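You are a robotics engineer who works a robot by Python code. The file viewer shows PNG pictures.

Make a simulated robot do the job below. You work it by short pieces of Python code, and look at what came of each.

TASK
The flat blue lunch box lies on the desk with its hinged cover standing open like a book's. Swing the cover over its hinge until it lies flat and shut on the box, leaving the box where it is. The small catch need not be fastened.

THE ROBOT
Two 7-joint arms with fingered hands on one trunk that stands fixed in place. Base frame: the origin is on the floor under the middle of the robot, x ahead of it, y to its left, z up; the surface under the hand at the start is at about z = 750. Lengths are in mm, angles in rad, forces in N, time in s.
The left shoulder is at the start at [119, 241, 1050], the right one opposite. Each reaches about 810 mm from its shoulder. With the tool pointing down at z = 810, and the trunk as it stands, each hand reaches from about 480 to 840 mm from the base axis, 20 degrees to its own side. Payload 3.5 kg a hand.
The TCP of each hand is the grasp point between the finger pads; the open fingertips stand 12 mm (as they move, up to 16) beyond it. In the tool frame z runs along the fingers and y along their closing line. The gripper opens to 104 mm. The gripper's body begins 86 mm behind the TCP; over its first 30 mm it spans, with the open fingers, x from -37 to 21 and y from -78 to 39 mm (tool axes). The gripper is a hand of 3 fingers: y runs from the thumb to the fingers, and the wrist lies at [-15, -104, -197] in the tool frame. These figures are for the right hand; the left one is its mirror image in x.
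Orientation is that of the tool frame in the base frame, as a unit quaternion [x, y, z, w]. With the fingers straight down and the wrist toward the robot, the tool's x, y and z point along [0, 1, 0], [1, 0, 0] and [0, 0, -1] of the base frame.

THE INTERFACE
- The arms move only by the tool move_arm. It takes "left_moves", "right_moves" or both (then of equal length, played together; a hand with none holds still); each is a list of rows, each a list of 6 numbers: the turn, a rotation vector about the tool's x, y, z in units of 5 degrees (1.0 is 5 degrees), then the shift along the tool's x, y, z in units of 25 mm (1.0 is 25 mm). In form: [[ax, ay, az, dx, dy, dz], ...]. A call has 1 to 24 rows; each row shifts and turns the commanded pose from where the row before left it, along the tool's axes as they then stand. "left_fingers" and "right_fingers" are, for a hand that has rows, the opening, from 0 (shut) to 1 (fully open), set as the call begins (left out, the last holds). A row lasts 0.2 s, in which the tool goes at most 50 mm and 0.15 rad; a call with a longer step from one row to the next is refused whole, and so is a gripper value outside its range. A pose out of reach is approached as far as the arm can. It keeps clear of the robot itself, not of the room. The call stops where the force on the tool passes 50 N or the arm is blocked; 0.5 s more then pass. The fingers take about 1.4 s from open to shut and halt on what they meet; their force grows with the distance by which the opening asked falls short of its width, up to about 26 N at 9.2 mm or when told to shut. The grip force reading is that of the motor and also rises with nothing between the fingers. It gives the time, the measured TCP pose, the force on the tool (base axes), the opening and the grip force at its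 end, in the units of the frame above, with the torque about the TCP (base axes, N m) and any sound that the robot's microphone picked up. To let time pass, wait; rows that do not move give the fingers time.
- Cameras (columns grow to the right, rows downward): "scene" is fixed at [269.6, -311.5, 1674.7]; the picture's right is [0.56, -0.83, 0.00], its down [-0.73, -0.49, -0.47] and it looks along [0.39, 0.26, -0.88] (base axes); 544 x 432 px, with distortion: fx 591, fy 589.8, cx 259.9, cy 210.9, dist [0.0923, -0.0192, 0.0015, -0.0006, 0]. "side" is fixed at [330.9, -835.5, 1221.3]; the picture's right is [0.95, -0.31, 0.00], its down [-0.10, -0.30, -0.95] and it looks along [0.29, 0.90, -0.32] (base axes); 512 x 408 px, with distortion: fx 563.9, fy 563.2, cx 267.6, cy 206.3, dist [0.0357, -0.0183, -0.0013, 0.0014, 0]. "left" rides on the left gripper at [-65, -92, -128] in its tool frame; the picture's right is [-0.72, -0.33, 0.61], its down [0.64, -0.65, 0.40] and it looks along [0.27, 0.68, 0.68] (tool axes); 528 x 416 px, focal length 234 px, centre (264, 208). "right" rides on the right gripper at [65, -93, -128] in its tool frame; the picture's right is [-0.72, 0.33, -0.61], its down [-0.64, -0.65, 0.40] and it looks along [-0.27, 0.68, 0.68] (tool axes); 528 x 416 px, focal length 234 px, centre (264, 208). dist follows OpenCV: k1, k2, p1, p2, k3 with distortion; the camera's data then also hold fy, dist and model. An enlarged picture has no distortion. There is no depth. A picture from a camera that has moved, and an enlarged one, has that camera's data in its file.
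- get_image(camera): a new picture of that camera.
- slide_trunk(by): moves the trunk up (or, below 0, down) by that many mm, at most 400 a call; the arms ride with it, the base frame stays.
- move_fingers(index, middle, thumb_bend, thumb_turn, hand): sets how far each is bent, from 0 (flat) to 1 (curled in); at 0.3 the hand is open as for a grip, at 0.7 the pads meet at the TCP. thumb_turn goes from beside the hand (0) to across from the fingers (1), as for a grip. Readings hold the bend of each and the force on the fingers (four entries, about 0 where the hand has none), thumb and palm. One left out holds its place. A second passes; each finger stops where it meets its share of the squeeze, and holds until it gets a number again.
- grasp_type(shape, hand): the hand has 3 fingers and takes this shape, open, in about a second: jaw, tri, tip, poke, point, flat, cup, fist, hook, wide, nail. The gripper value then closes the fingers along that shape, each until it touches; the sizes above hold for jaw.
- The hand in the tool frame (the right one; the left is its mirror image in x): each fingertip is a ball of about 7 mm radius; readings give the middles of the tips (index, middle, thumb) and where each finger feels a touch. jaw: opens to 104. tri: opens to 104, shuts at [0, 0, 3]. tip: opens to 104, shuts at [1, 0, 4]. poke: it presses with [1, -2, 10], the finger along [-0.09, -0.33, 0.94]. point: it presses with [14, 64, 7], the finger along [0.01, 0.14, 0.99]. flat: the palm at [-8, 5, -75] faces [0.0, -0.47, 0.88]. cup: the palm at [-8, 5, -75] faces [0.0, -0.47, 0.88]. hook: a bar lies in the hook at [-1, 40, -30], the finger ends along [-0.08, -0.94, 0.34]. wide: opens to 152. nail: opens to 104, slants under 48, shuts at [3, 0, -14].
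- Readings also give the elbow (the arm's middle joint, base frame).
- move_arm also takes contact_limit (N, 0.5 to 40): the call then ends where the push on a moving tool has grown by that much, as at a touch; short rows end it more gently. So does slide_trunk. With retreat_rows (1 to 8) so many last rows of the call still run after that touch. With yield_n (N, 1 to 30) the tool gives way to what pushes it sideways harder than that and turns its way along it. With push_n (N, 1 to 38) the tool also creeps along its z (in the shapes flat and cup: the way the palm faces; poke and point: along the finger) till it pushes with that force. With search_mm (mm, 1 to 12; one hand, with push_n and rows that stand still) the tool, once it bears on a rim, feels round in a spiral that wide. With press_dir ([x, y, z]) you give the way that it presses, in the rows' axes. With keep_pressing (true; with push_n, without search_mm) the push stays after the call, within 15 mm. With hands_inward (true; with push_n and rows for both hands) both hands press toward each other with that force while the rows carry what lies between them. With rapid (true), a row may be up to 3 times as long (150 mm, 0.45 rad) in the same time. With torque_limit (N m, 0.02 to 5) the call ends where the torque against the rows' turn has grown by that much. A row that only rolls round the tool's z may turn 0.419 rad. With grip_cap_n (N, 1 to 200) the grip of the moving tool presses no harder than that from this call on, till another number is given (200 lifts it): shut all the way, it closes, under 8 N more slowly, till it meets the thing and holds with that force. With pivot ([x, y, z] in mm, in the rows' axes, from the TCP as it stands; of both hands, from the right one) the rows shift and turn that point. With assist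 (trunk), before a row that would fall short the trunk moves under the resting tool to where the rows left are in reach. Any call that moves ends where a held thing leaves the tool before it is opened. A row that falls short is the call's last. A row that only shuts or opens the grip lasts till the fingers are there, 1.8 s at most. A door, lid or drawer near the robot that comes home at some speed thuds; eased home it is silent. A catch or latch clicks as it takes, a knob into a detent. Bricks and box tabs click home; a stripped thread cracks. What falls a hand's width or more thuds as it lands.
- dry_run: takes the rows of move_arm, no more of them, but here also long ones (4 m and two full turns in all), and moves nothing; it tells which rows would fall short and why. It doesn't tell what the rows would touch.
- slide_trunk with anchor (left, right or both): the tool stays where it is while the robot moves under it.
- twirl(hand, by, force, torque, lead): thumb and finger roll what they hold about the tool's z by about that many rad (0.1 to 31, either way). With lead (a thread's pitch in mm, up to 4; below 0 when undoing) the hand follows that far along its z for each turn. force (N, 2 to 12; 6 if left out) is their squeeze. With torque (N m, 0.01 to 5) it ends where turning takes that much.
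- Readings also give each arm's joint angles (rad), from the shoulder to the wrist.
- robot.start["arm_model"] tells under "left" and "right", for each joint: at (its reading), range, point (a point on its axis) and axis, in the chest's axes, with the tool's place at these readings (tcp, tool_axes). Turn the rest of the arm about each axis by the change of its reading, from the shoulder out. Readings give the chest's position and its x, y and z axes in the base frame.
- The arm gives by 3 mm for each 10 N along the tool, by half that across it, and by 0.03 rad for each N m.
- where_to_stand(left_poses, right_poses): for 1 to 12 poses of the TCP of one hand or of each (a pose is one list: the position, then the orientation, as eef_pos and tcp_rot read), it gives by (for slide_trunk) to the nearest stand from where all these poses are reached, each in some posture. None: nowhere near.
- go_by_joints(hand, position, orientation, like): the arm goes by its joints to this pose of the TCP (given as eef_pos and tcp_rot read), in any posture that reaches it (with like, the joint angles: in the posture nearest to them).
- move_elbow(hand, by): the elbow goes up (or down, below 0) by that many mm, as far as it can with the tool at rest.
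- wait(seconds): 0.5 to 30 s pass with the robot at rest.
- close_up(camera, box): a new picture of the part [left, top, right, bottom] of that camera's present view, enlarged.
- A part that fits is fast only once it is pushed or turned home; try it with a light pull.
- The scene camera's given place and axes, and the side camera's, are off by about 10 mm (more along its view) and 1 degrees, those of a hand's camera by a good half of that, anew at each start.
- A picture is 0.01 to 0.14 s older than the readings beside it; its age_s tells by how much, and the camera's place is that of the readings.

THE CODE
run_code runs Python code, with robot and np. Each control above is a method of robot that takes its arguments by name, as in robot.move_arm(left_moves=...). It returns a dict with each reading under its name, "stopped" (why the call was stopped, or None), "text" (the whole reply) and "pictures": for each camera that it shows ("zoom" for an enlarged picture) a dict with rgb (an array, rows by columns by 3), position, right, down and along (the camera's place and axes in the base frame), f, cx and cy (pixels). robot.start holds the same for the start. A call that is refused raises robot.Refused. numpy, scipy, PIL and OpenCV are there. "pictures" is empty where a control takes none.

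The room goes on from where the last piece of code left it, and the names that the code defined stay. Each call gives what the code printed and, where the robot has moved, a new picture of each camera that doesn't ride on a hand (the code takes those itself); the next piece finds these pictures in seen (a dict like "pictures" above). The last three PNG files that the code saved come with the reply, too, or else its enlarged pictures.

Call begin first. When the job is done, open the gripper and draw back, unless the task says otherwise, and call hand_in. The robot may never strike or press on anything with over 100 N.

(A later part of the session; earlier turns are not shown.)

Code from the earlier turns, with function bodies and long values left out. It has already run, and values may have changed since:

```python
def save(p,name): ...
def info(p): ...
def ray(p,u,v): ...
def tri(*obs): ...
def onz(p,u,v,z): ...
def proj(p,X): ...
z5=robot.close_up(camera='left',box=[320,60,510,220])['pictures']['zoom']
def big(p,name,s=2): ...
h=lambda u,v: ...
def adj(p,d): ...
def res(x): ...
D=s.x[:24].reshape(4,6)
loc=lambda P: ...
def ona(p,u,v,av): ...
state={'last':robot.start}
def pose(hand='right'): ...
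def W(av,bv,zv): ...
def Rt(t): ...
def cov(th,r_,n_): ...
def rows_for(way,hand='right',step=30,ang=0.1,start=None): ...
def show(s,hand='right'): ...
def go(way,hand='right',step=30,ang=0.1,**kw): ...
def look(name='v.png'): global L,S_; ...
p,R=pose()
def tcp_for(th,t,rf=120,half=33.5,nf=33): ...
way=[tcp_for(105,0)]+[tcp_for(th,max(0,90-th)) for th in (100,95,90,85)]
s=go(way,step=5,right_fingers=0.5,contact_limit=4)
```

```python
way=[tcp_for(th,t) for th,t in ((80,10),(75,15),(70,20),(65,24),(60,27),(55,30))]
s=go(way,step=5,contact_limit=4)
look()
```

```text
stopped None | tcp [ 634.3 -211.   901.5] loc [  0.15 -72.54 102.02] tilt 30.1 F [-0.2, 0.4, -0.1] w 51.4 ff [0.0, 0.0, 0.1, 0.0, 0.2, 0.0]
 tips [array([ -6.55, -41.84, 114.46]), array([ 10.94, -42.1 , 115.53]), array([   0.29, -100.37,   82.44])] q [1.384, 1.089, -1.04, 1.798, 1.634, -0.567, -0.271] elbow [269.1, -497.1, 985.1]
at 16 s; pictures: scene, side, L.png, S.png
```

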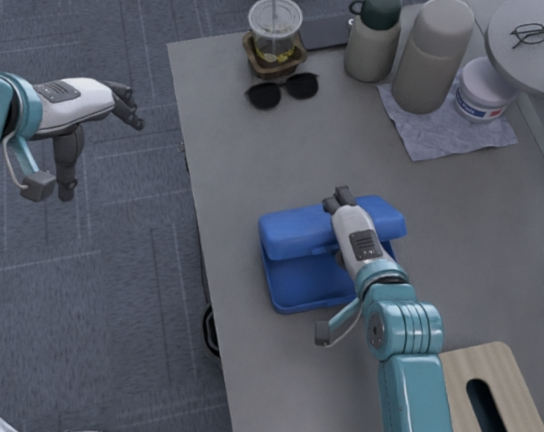

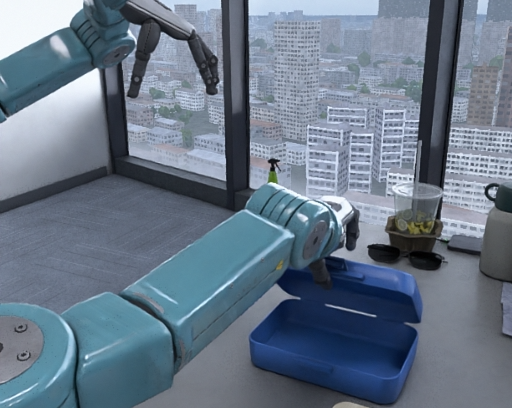

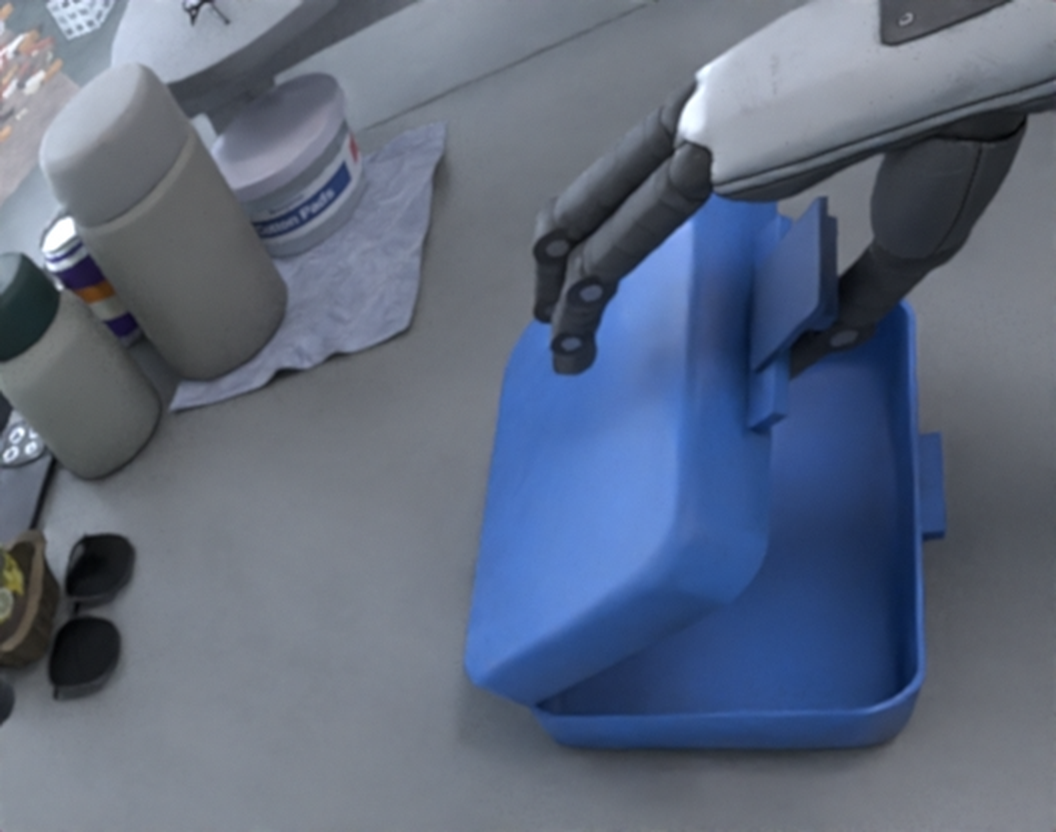

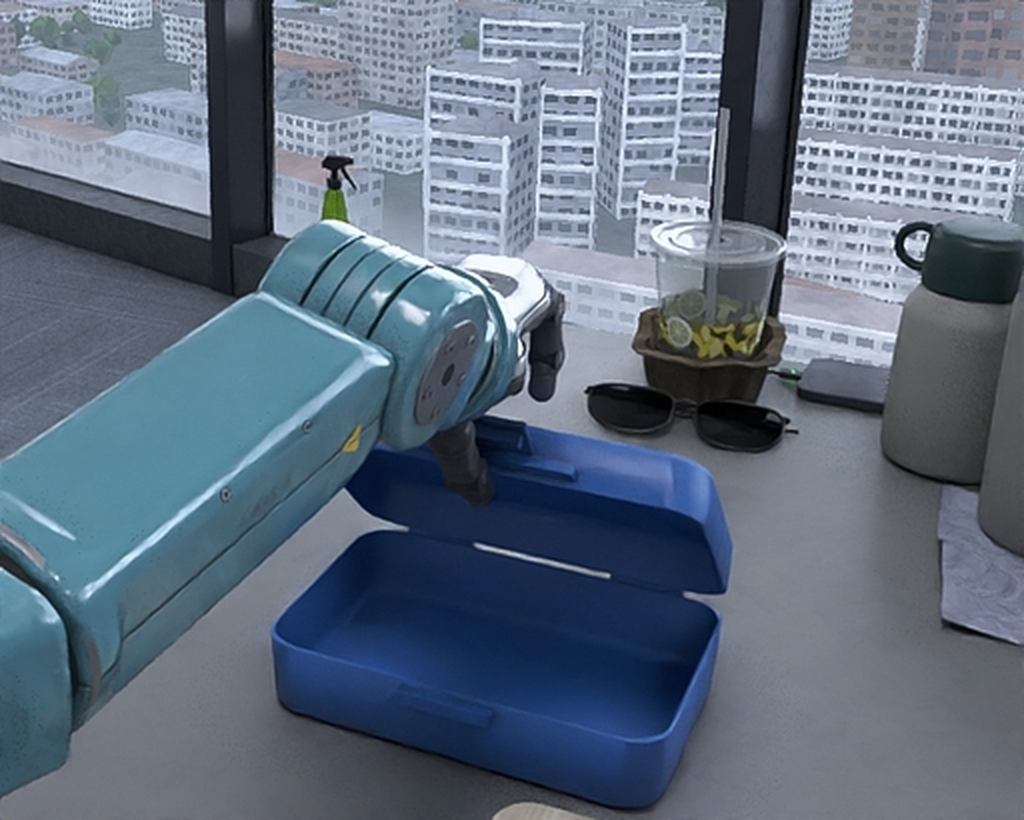

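```python
def thumb_at(av,bv,zv,t):
    R=Rt(t);return W(av,bv,zv)-R@np.array([0,-33.7,3]),R
def thumb_pol(av,r_,ph,t): return thumb_at(av,*cov(ph,r_,0),t)
way=[thumb_pol(-8,128,37,34),thumb_pol(-20,127,33,39),thumb_pol(-30,127,28,43),thumb_pol(-37,128,22,46)]
print(robot.dry_run(right_moves=rows_for(way+[thumb_at(-37,-132,10,48),thumb_at(-37,-146,-8,48),thumb_at(-37,-185,-8,48)],step=100,ang=1))['text'])
s=go(way,step=5,contact_limit=4)
look()
Rr=robot.get_image(camera='right')['pictures']['right'];big(Rr,'R.png')
```

```text
every row is in reach
right fingertips at the last pose, as now bent (base frame): [[556.0, -228.0, 841.0], [568.0, -240.0, 841.0], [528.0, -264.0, 792.0]]
stopped None | tcp [ 589.2 -202.6  874.9] loc [-37.66 -98.52  75.42] tilt 46.0 F [0.6, -0.1, 0.0] w 51.7 ff [0.0, 0.0, 0.1, 0.0, 0.3, 0.0]
 tips [array([-44.54, -72.45,  95.79]), array([-27.04, -72.85,  96.72]), array([ -37.39, -119.93,   48.97])] q [0.855, 1.176, -0.742, 1.977, 2.025, -0.194, -0.82] elbow [211.1, -512.5, 944.1]
  >> right_touch: [-, -, [-0.2, -28.4, -6.5]]
at 19 s; pictures: scene, side, L.png, S.png, R.png
```

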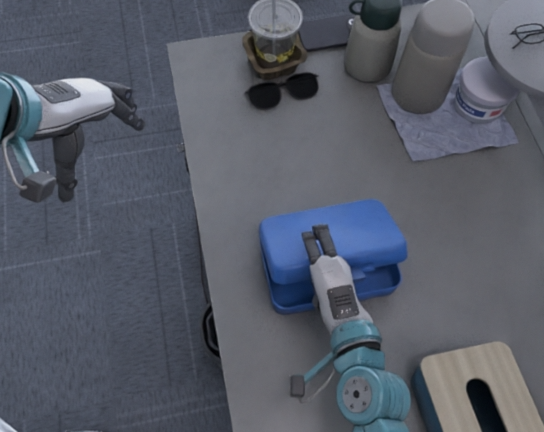

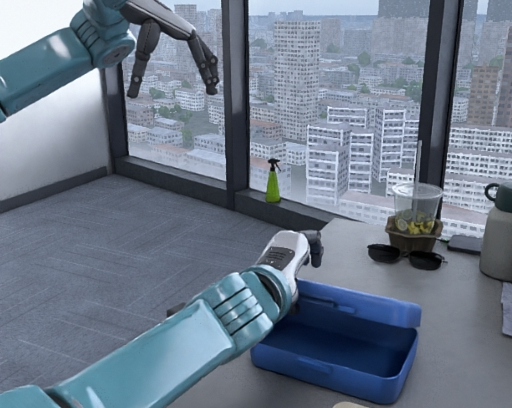

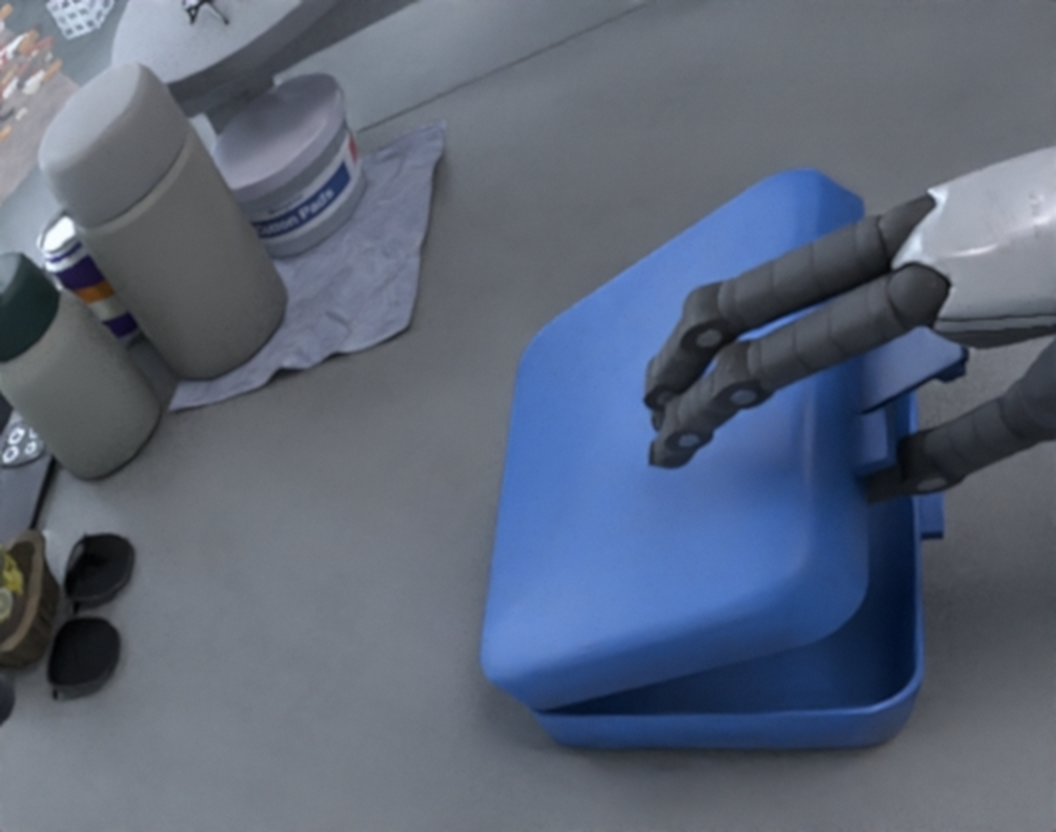

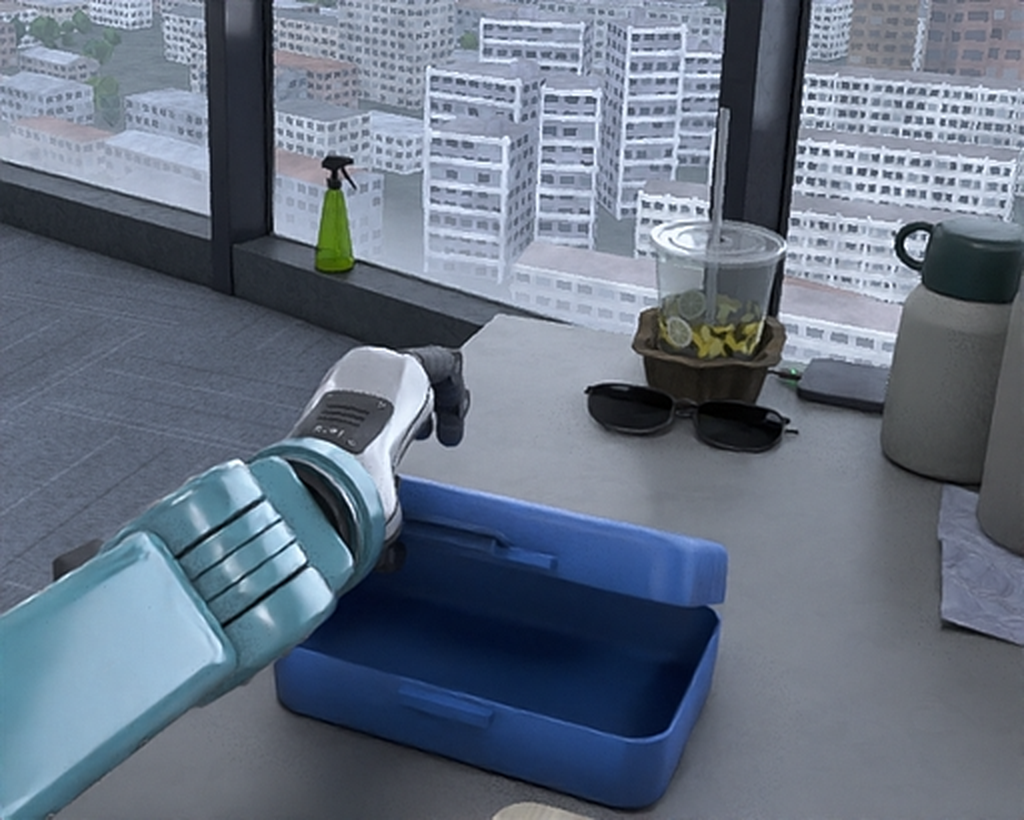

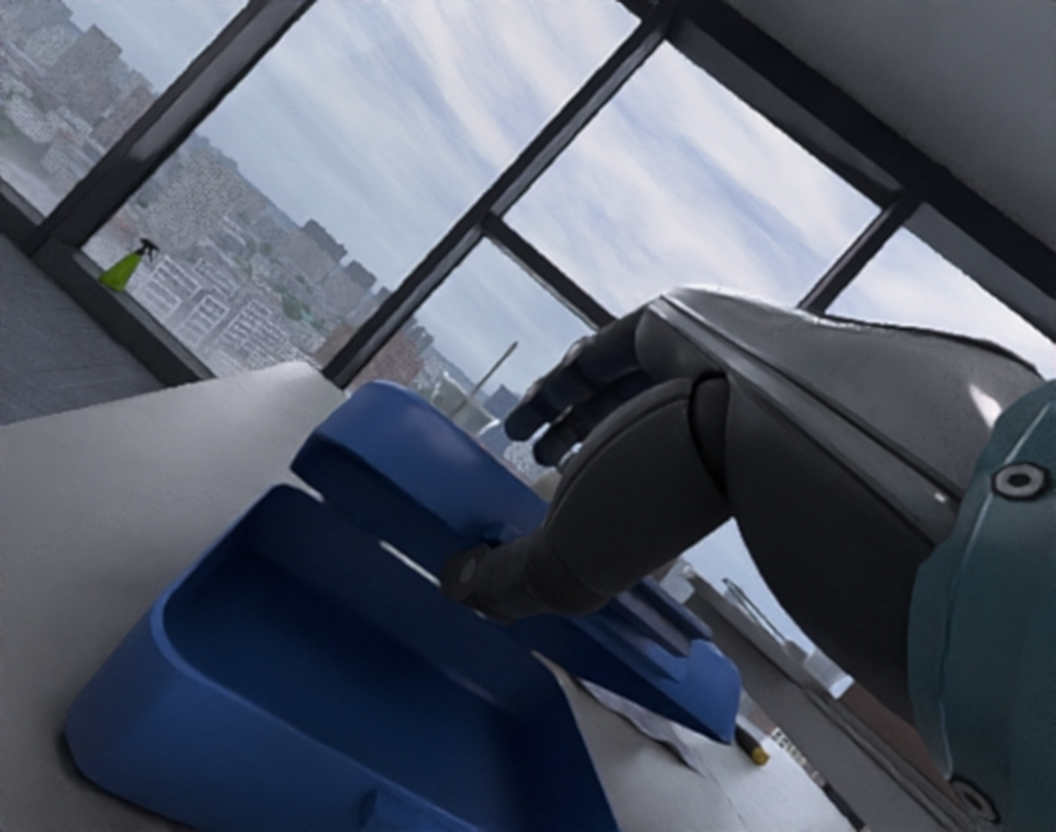

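```python
way=[thumb_at(-37,-126,35,47),thumb_at(-37,-132,22,48),thumb_at(-37,-137,15,48),thumb_at(-37,-142,12,48)]
s=go(way,step=3,contact_limit=2.5)
look()
Rr=robot.get_image(camera='right')['pictures']['right'];big(Rr,'R.png')
```

```text
stopped None | tcp [ 573.6 -218.5  838. ] loc [ -37.43 -120.79   38.52] tilt 48.0 F [-0.3, -0.5, -1.1] w 51.7 ff [0.1, 0.0, 0.0, 0.0, 0.5, 0.1]
 tips [array([-44.07, -95.4 ,  59.81]), array([-26.57, -96.01,  60.73]), array([ -37.36, -141.25,   11.32])] q [0.476, 1.061, -0.391, 1.951, 2.169, -0.286, -1.133] elbow [175.8, -496.8, 895.5]
  >> right_touch: [-, -, [0.1, -27.3, 0.8]]
at 22 s; pictures: scene, side, L.png, S.png, R.png
```

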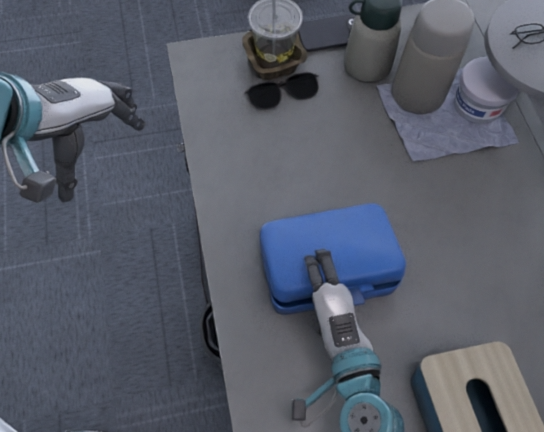

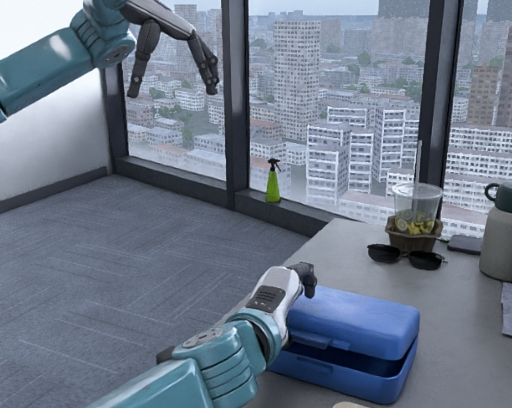

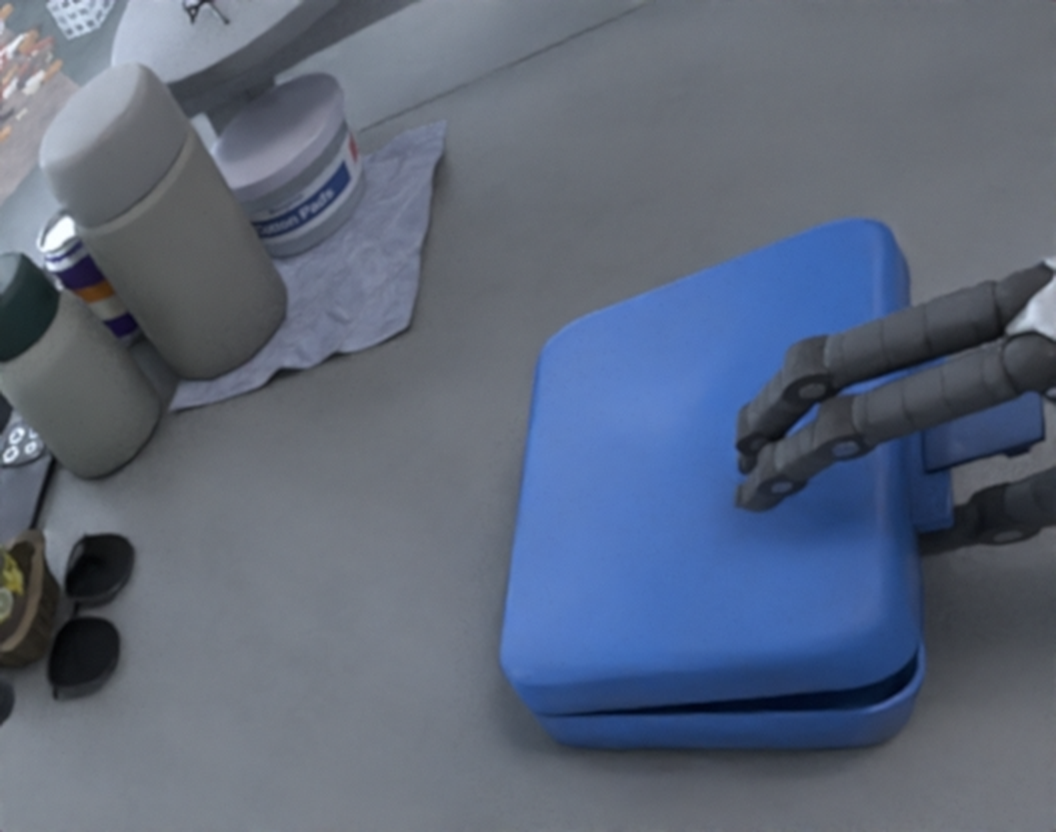

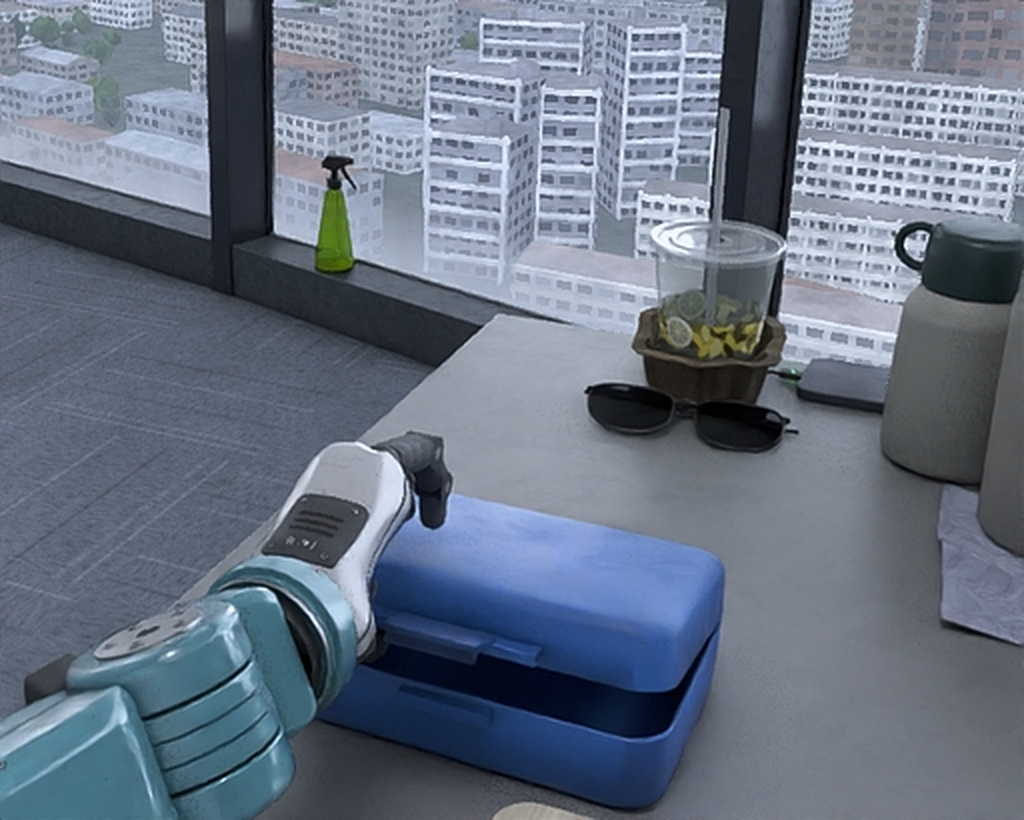

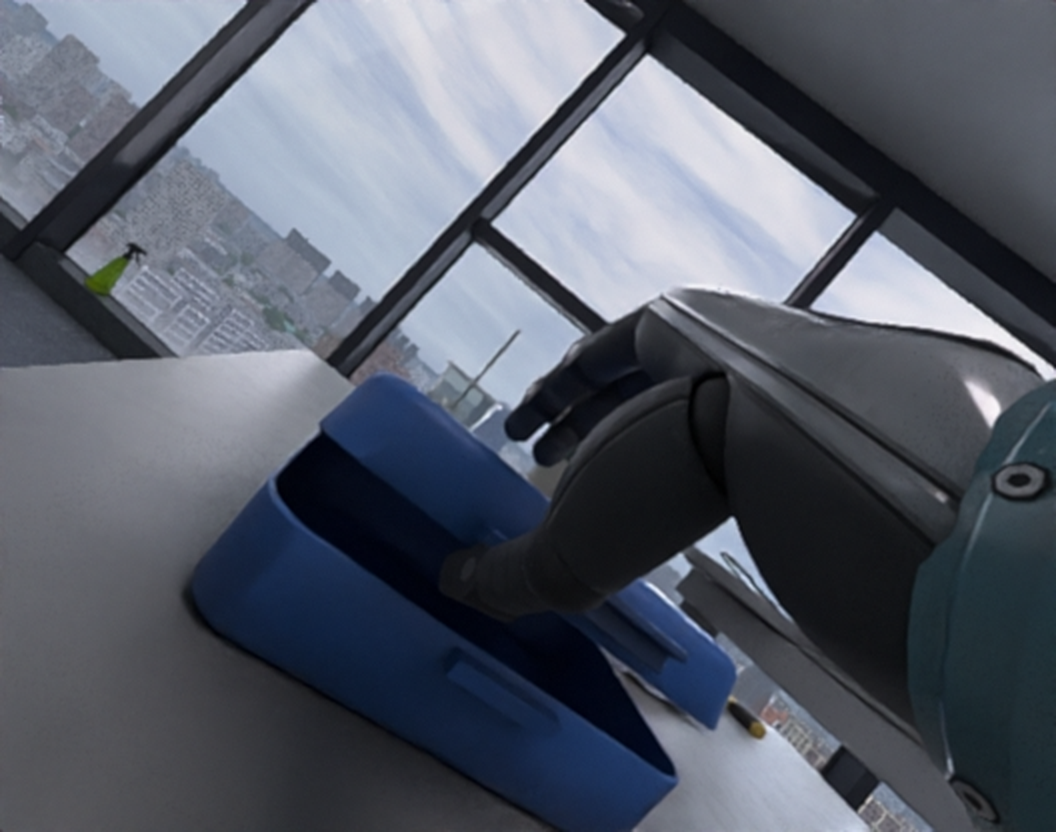

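```python
way=[thumb_at(-37,-146,9,48),thumb_at(-37,-148.5,4,48),thumb_at(-37,-149,-2,48),thumb_at(-37,-149,-7,48)]
s=go(way,step=1.5,contact_limit=2.5)
look()
Rr=robot.get_image(camera='right')['pictures']['right'];big(Rr,'R.png')
```

```text
stopped None | tcp [ 568.3 -224.8  819.7] loc [ -36.71 -128.99   20.22] tilt 47.9 F [0.2, -0.3, 0.4] w 51.7 ff [0.1, 0.0, 0.0, 0.0, 0.3, 0.1]
 tips [array([ -43.3 , -103.55,   41.46]), array([ -25.81, -104.19,   42.38]), array([ -36.69, -149.5 ,   -6.94])] q [0.389, 1.012, -0.312, 1.927, 2.189, -0.335, -1.211] elbow [165.6, -493.1, 883.3]
  >> right_touch: [-, -, [-0.6, -28.2, -4.5]]
at 26 s; pictures: scene, side, L.png, S.png, R.png
```

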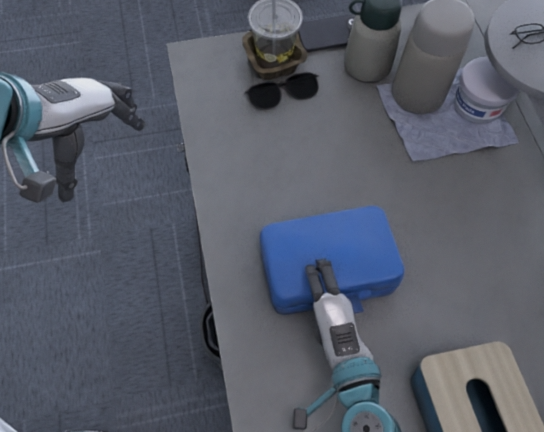

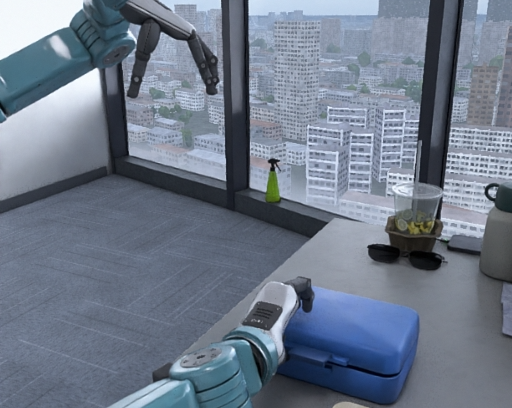

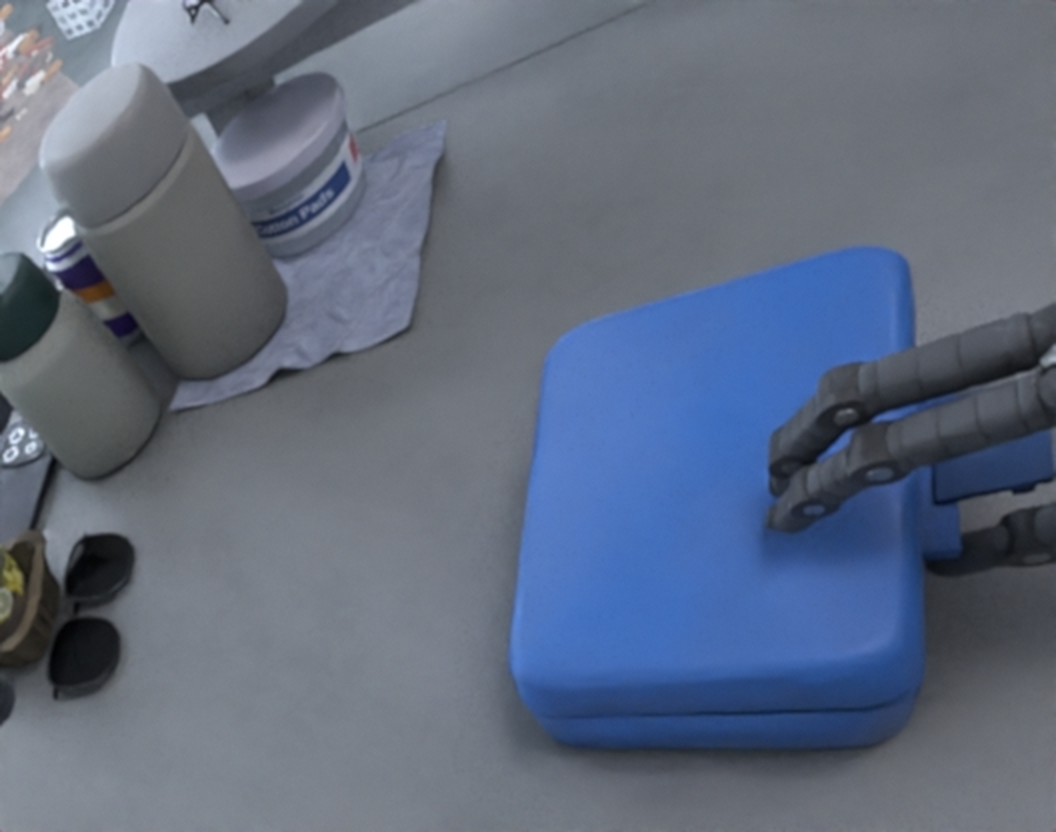

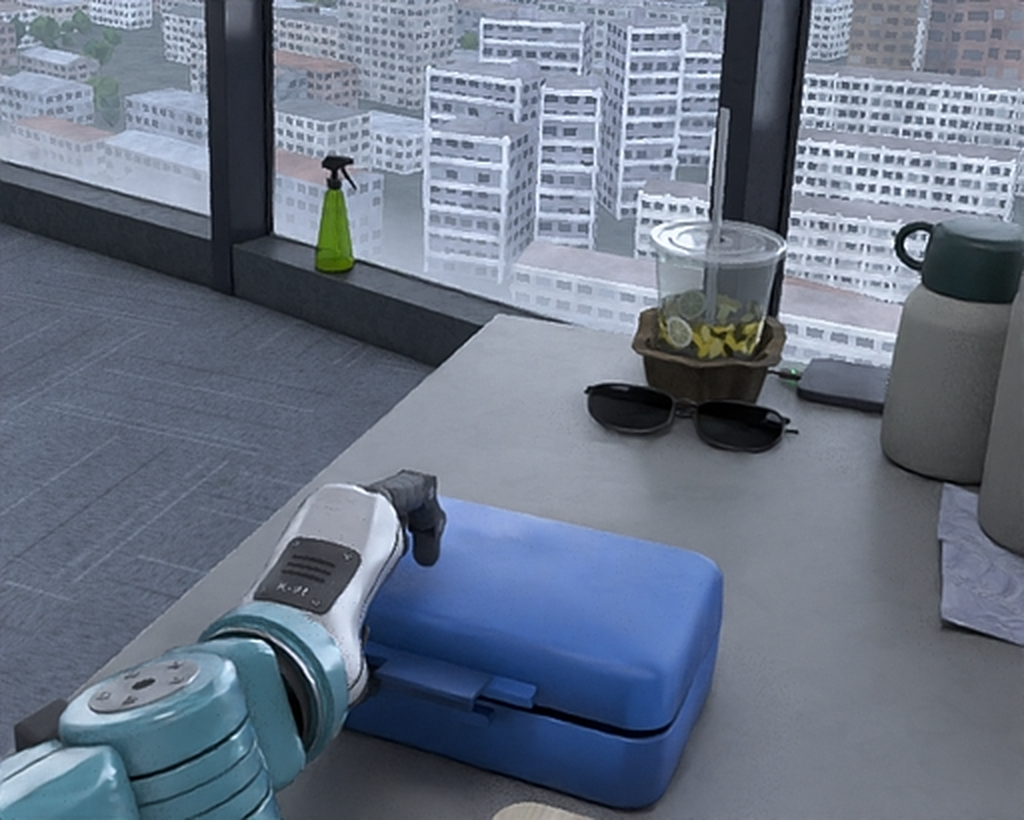

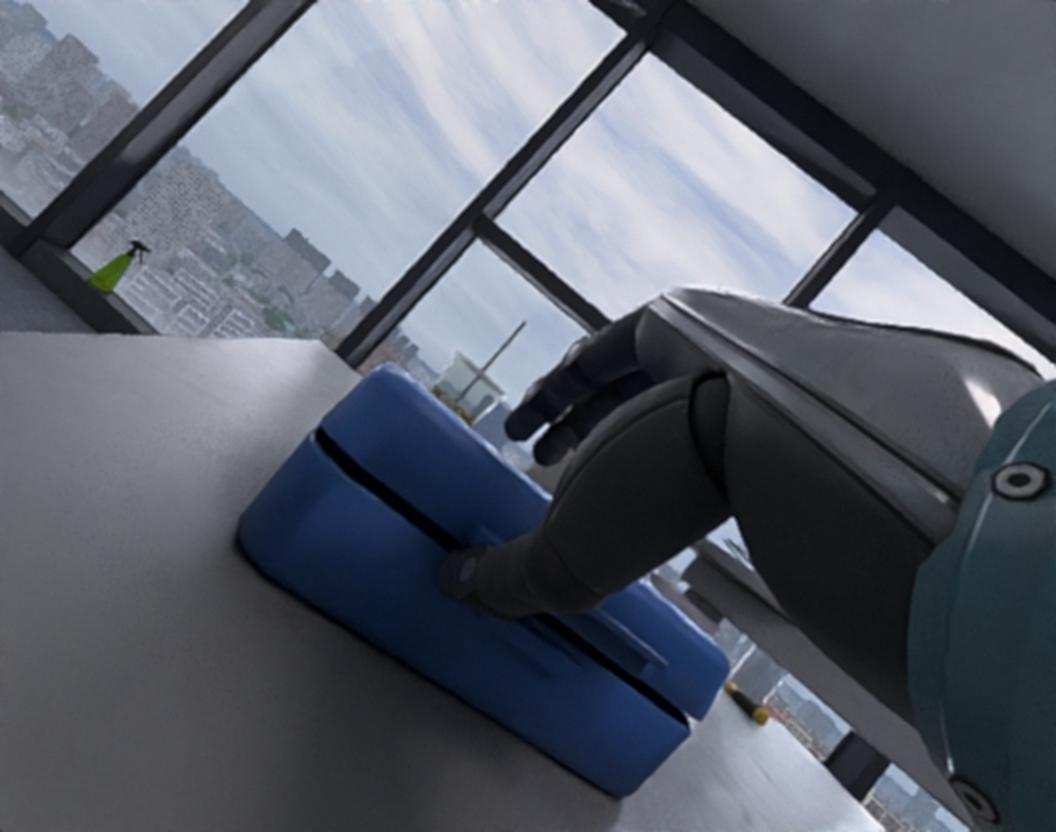

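```python
way=[thumb_at(-37,-150,-11,48),thumb_at(-37,-152,-14,48),thumb_at(-37,-166,-14,48)]
s=go(way,step=1.5,contact_limit=2.5)
look()
Rr=robot.get_image(camera='right')['pictures']['right'];big(Rr,'R.png')
```

```text
stopped None | tcp [ 557.4 -235.9  812.6] loc [ -36.56 -144.55   13.12] tilt 48.0 F [0.3, -1.4, 0.1] w 51.9 ff [0.0, 0.0, 0.1, 0.0, 0.0, 0.0]
 tips [array([ -43.19, -119.19,   34.45]), array([ -25.68, -119.68,   35.22]), array([ -36.59, -165.02,  -14.07])] q [0.298, 1.0, -0.227, 1.92, 2.26, -0.387, -1.299] elbow [148.0, -489.5, 874.6]
at 30 s; pictures: scene, side, L.png, S.png, R.png
```

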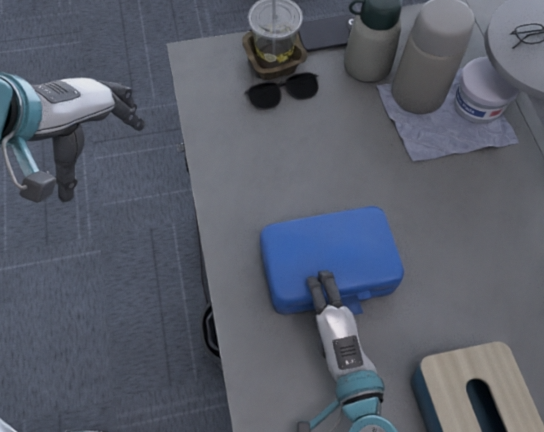

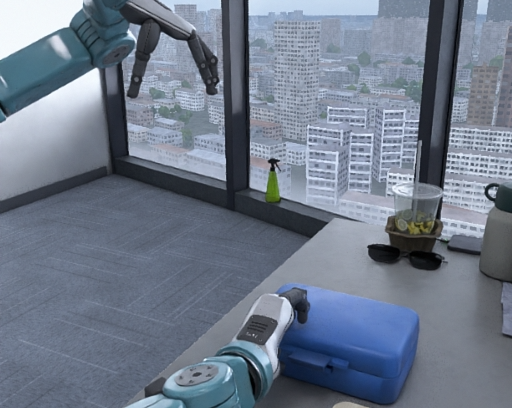

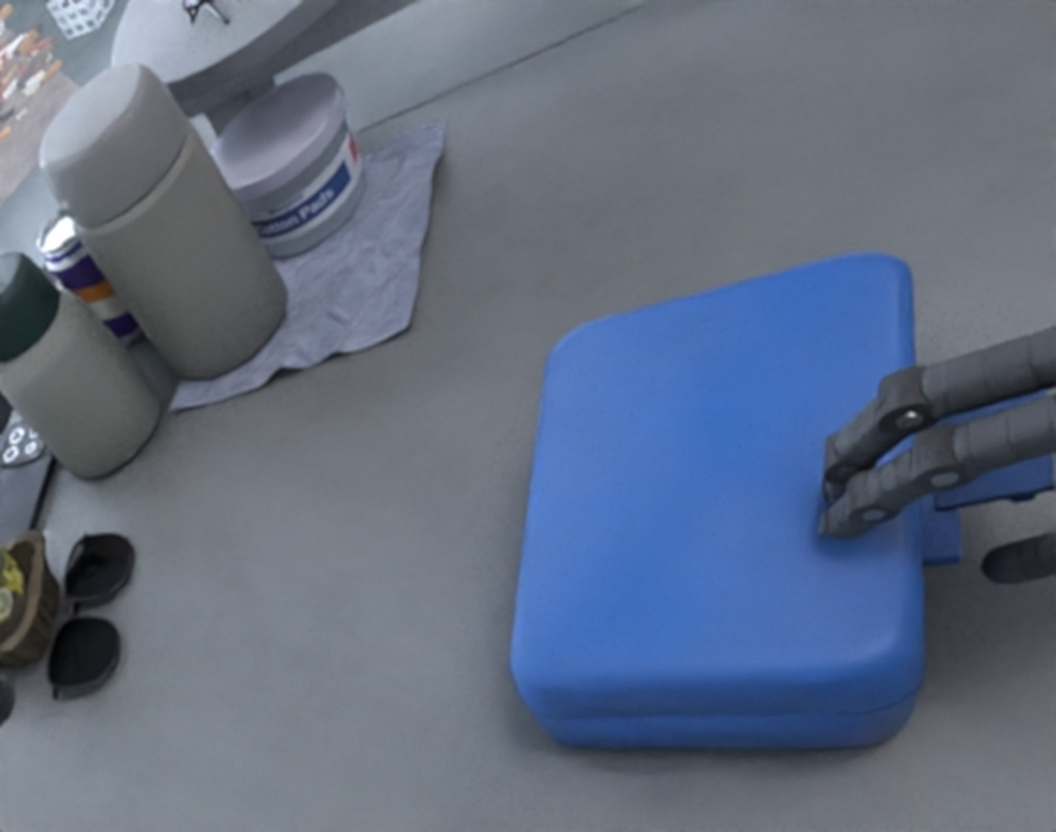

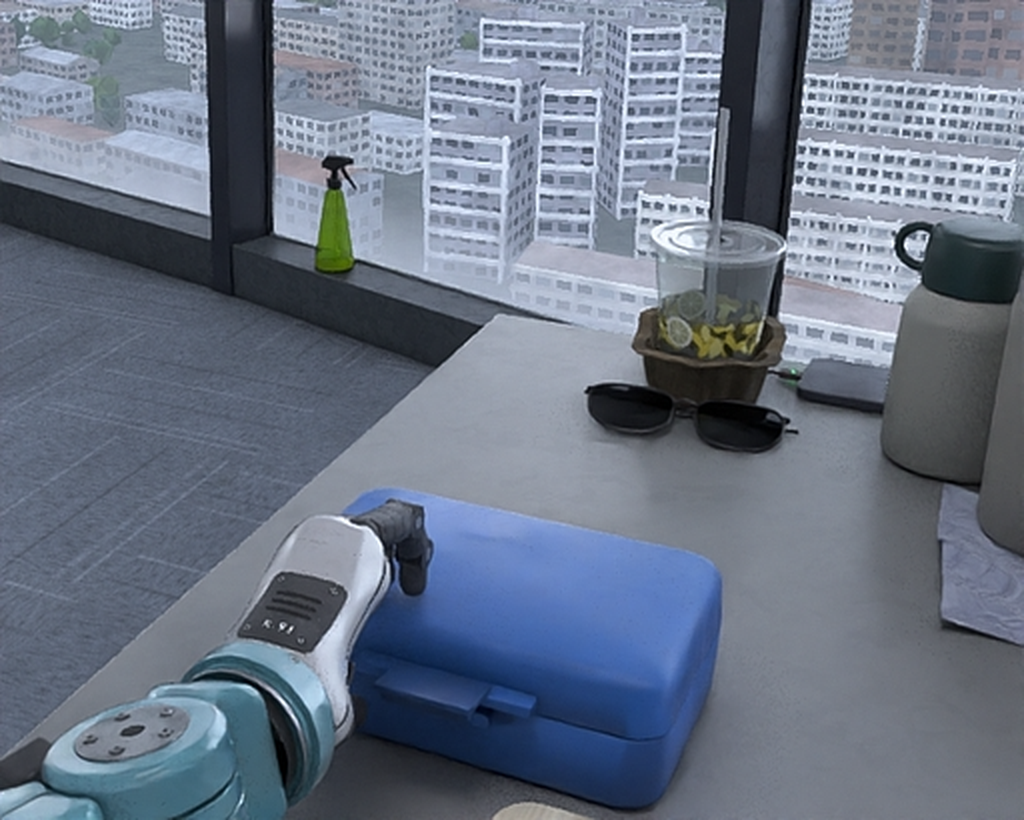

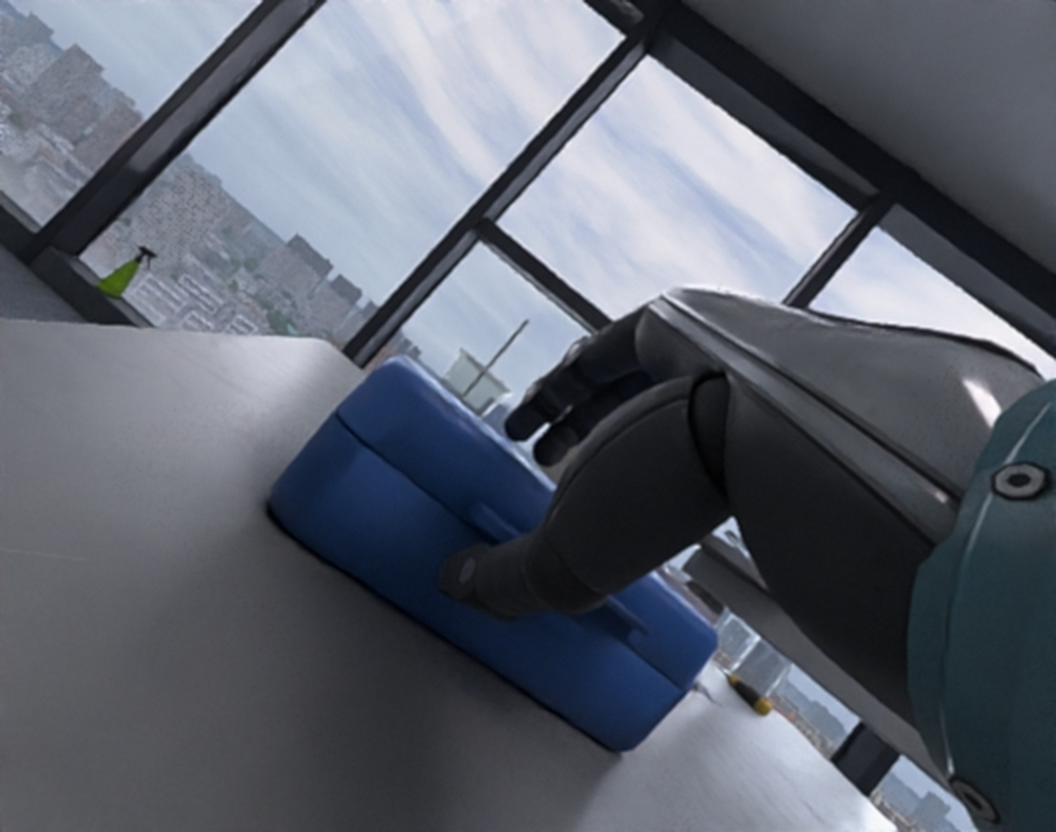

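```python
s=go([thumb_at(-39,-192,-8,48),thumb_at(-42,-198,30,46)],step=6,contact_limit=3)
if s['stopped'] is None:
    s=go([(W(-40,-190,130),Rt(35)),(W(-40,-200,230),Rt(22))],step=18,ang=0.06,right_fingers=1.0)
s=robot.wait(seconds=2);state['last']=s;show(s)
L=robot.close_up(camera='left',box=[320,60,510,220])['pictures']['zoom'];big(L,'L.png')
S_=robot.close_up(camera='side',box=[235,260,435,408])['pictures']['zoom'];big(S_,'S.png')
```

```text
stopped None | tcp [ 530.2 -254.4  855. ] loc [ -42.69 -176.87   55.52] tilt 46.2 F [-0.4, -0.9, 0.2] w 51.9 ff [0.0, 0.0, 0.1, 0.1, 0.1, 0.1]
 tips [array([ -49.49, -150.86,   75.99]), array([ -31.99, -151.34,   76.95]), array([ -42.48, -198.17,   28.98])] q [0.11, 1.18, -0.028, 2.066, 2.334, -0.342, -1.223] elbow [126.3, -518.7, 926.9]
stopped None | tcp [ 515.9 -273.2 1030.9] loc [ -39.49 -200.27  231.42] tilt 21.9 F [0.1, 0.2, 1.0] w 98.1 ff [0.1, 0.1, 0.1, 0.0, 0.1, 0.0]
 tips [array([ -45.03, -144.49,  250.87]), array([ -27.83, -143.9 ,  249.04]), array([ -40.05, -254.11,  208.77])] q [0.019, 1.78, 0.586, 2.042, 2.147, -0.747, -0.283] elbow [163.8, -533.6, 1113.1]
stopped None | tcp [ 516.1 -273.  1030.5] loc [ -39.49 -199.99  231.02] tilt 21.9 F [1.0, -0.2, 0.8] w 98.1 ff [0.0, 0.0, 0.0, 0.0, 0.0, 0.0]
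 tips [array([ -45.03, -144.2 ,  250.47]), array([ -27.83, -143.62,  248.64]), array([ -40.05, -253.83,  208.37])] q [0.019, 1.78, 0.586, 2.042, 2.145, -0.747, -0.284] elbow [163.8, -533.6, 1113.1]
at 37 s; pictures: scene, side, L.png, S.png
```

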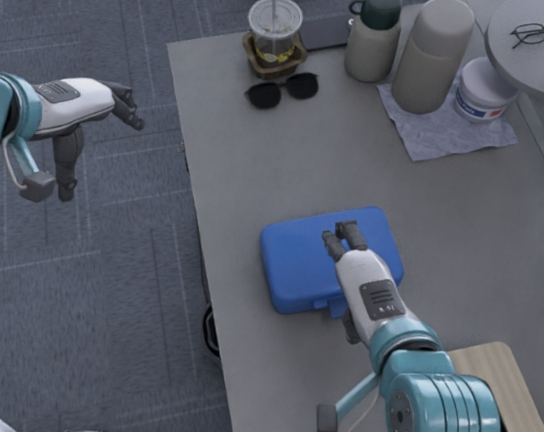

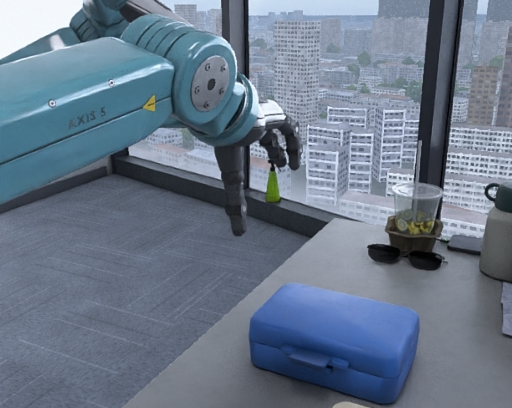

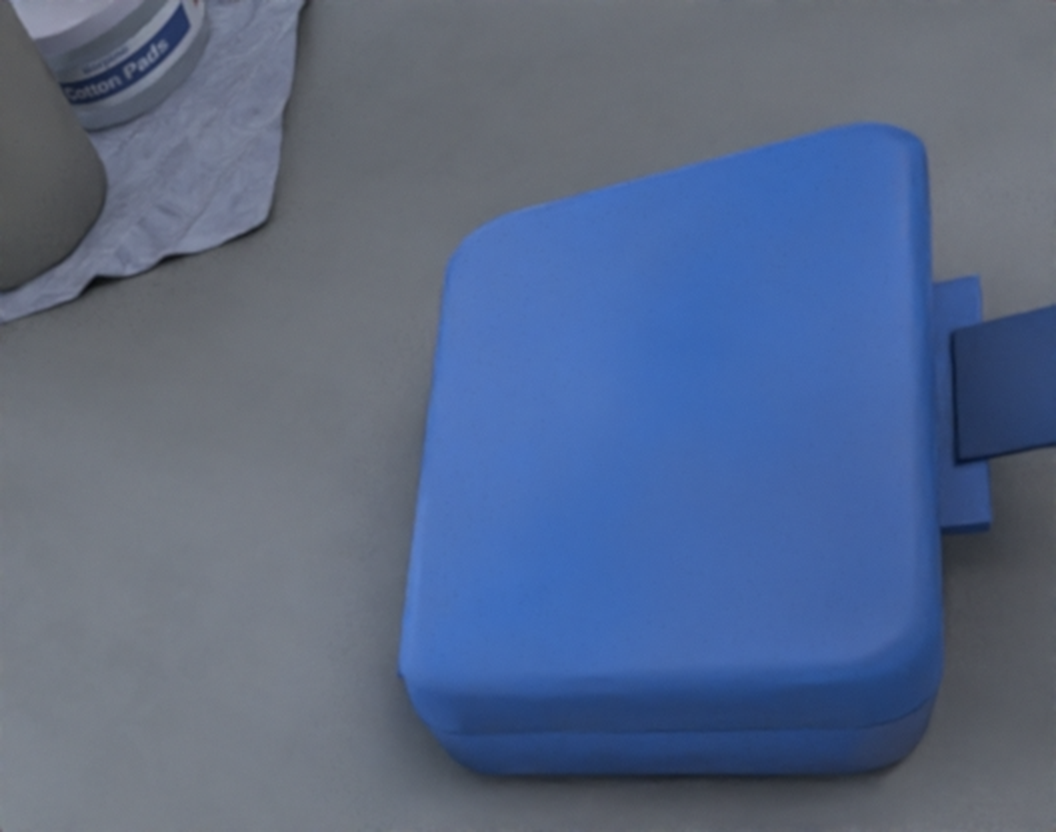

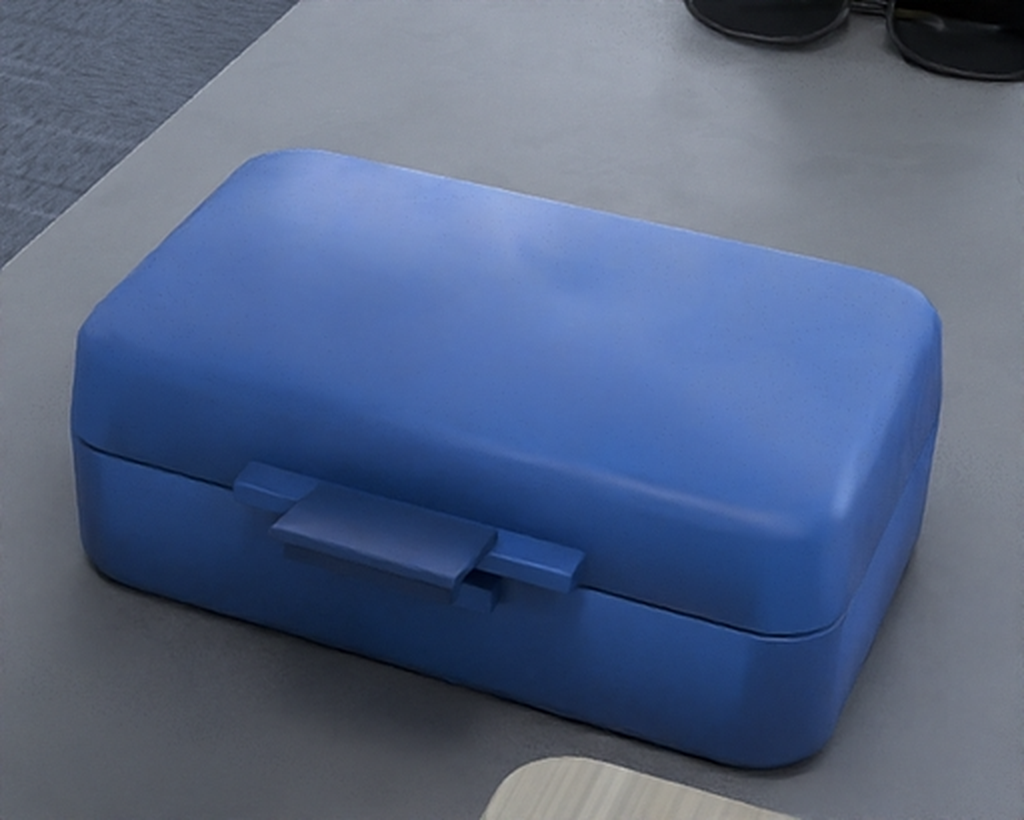

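Request:
hand_in()

```text
Handed in.
```

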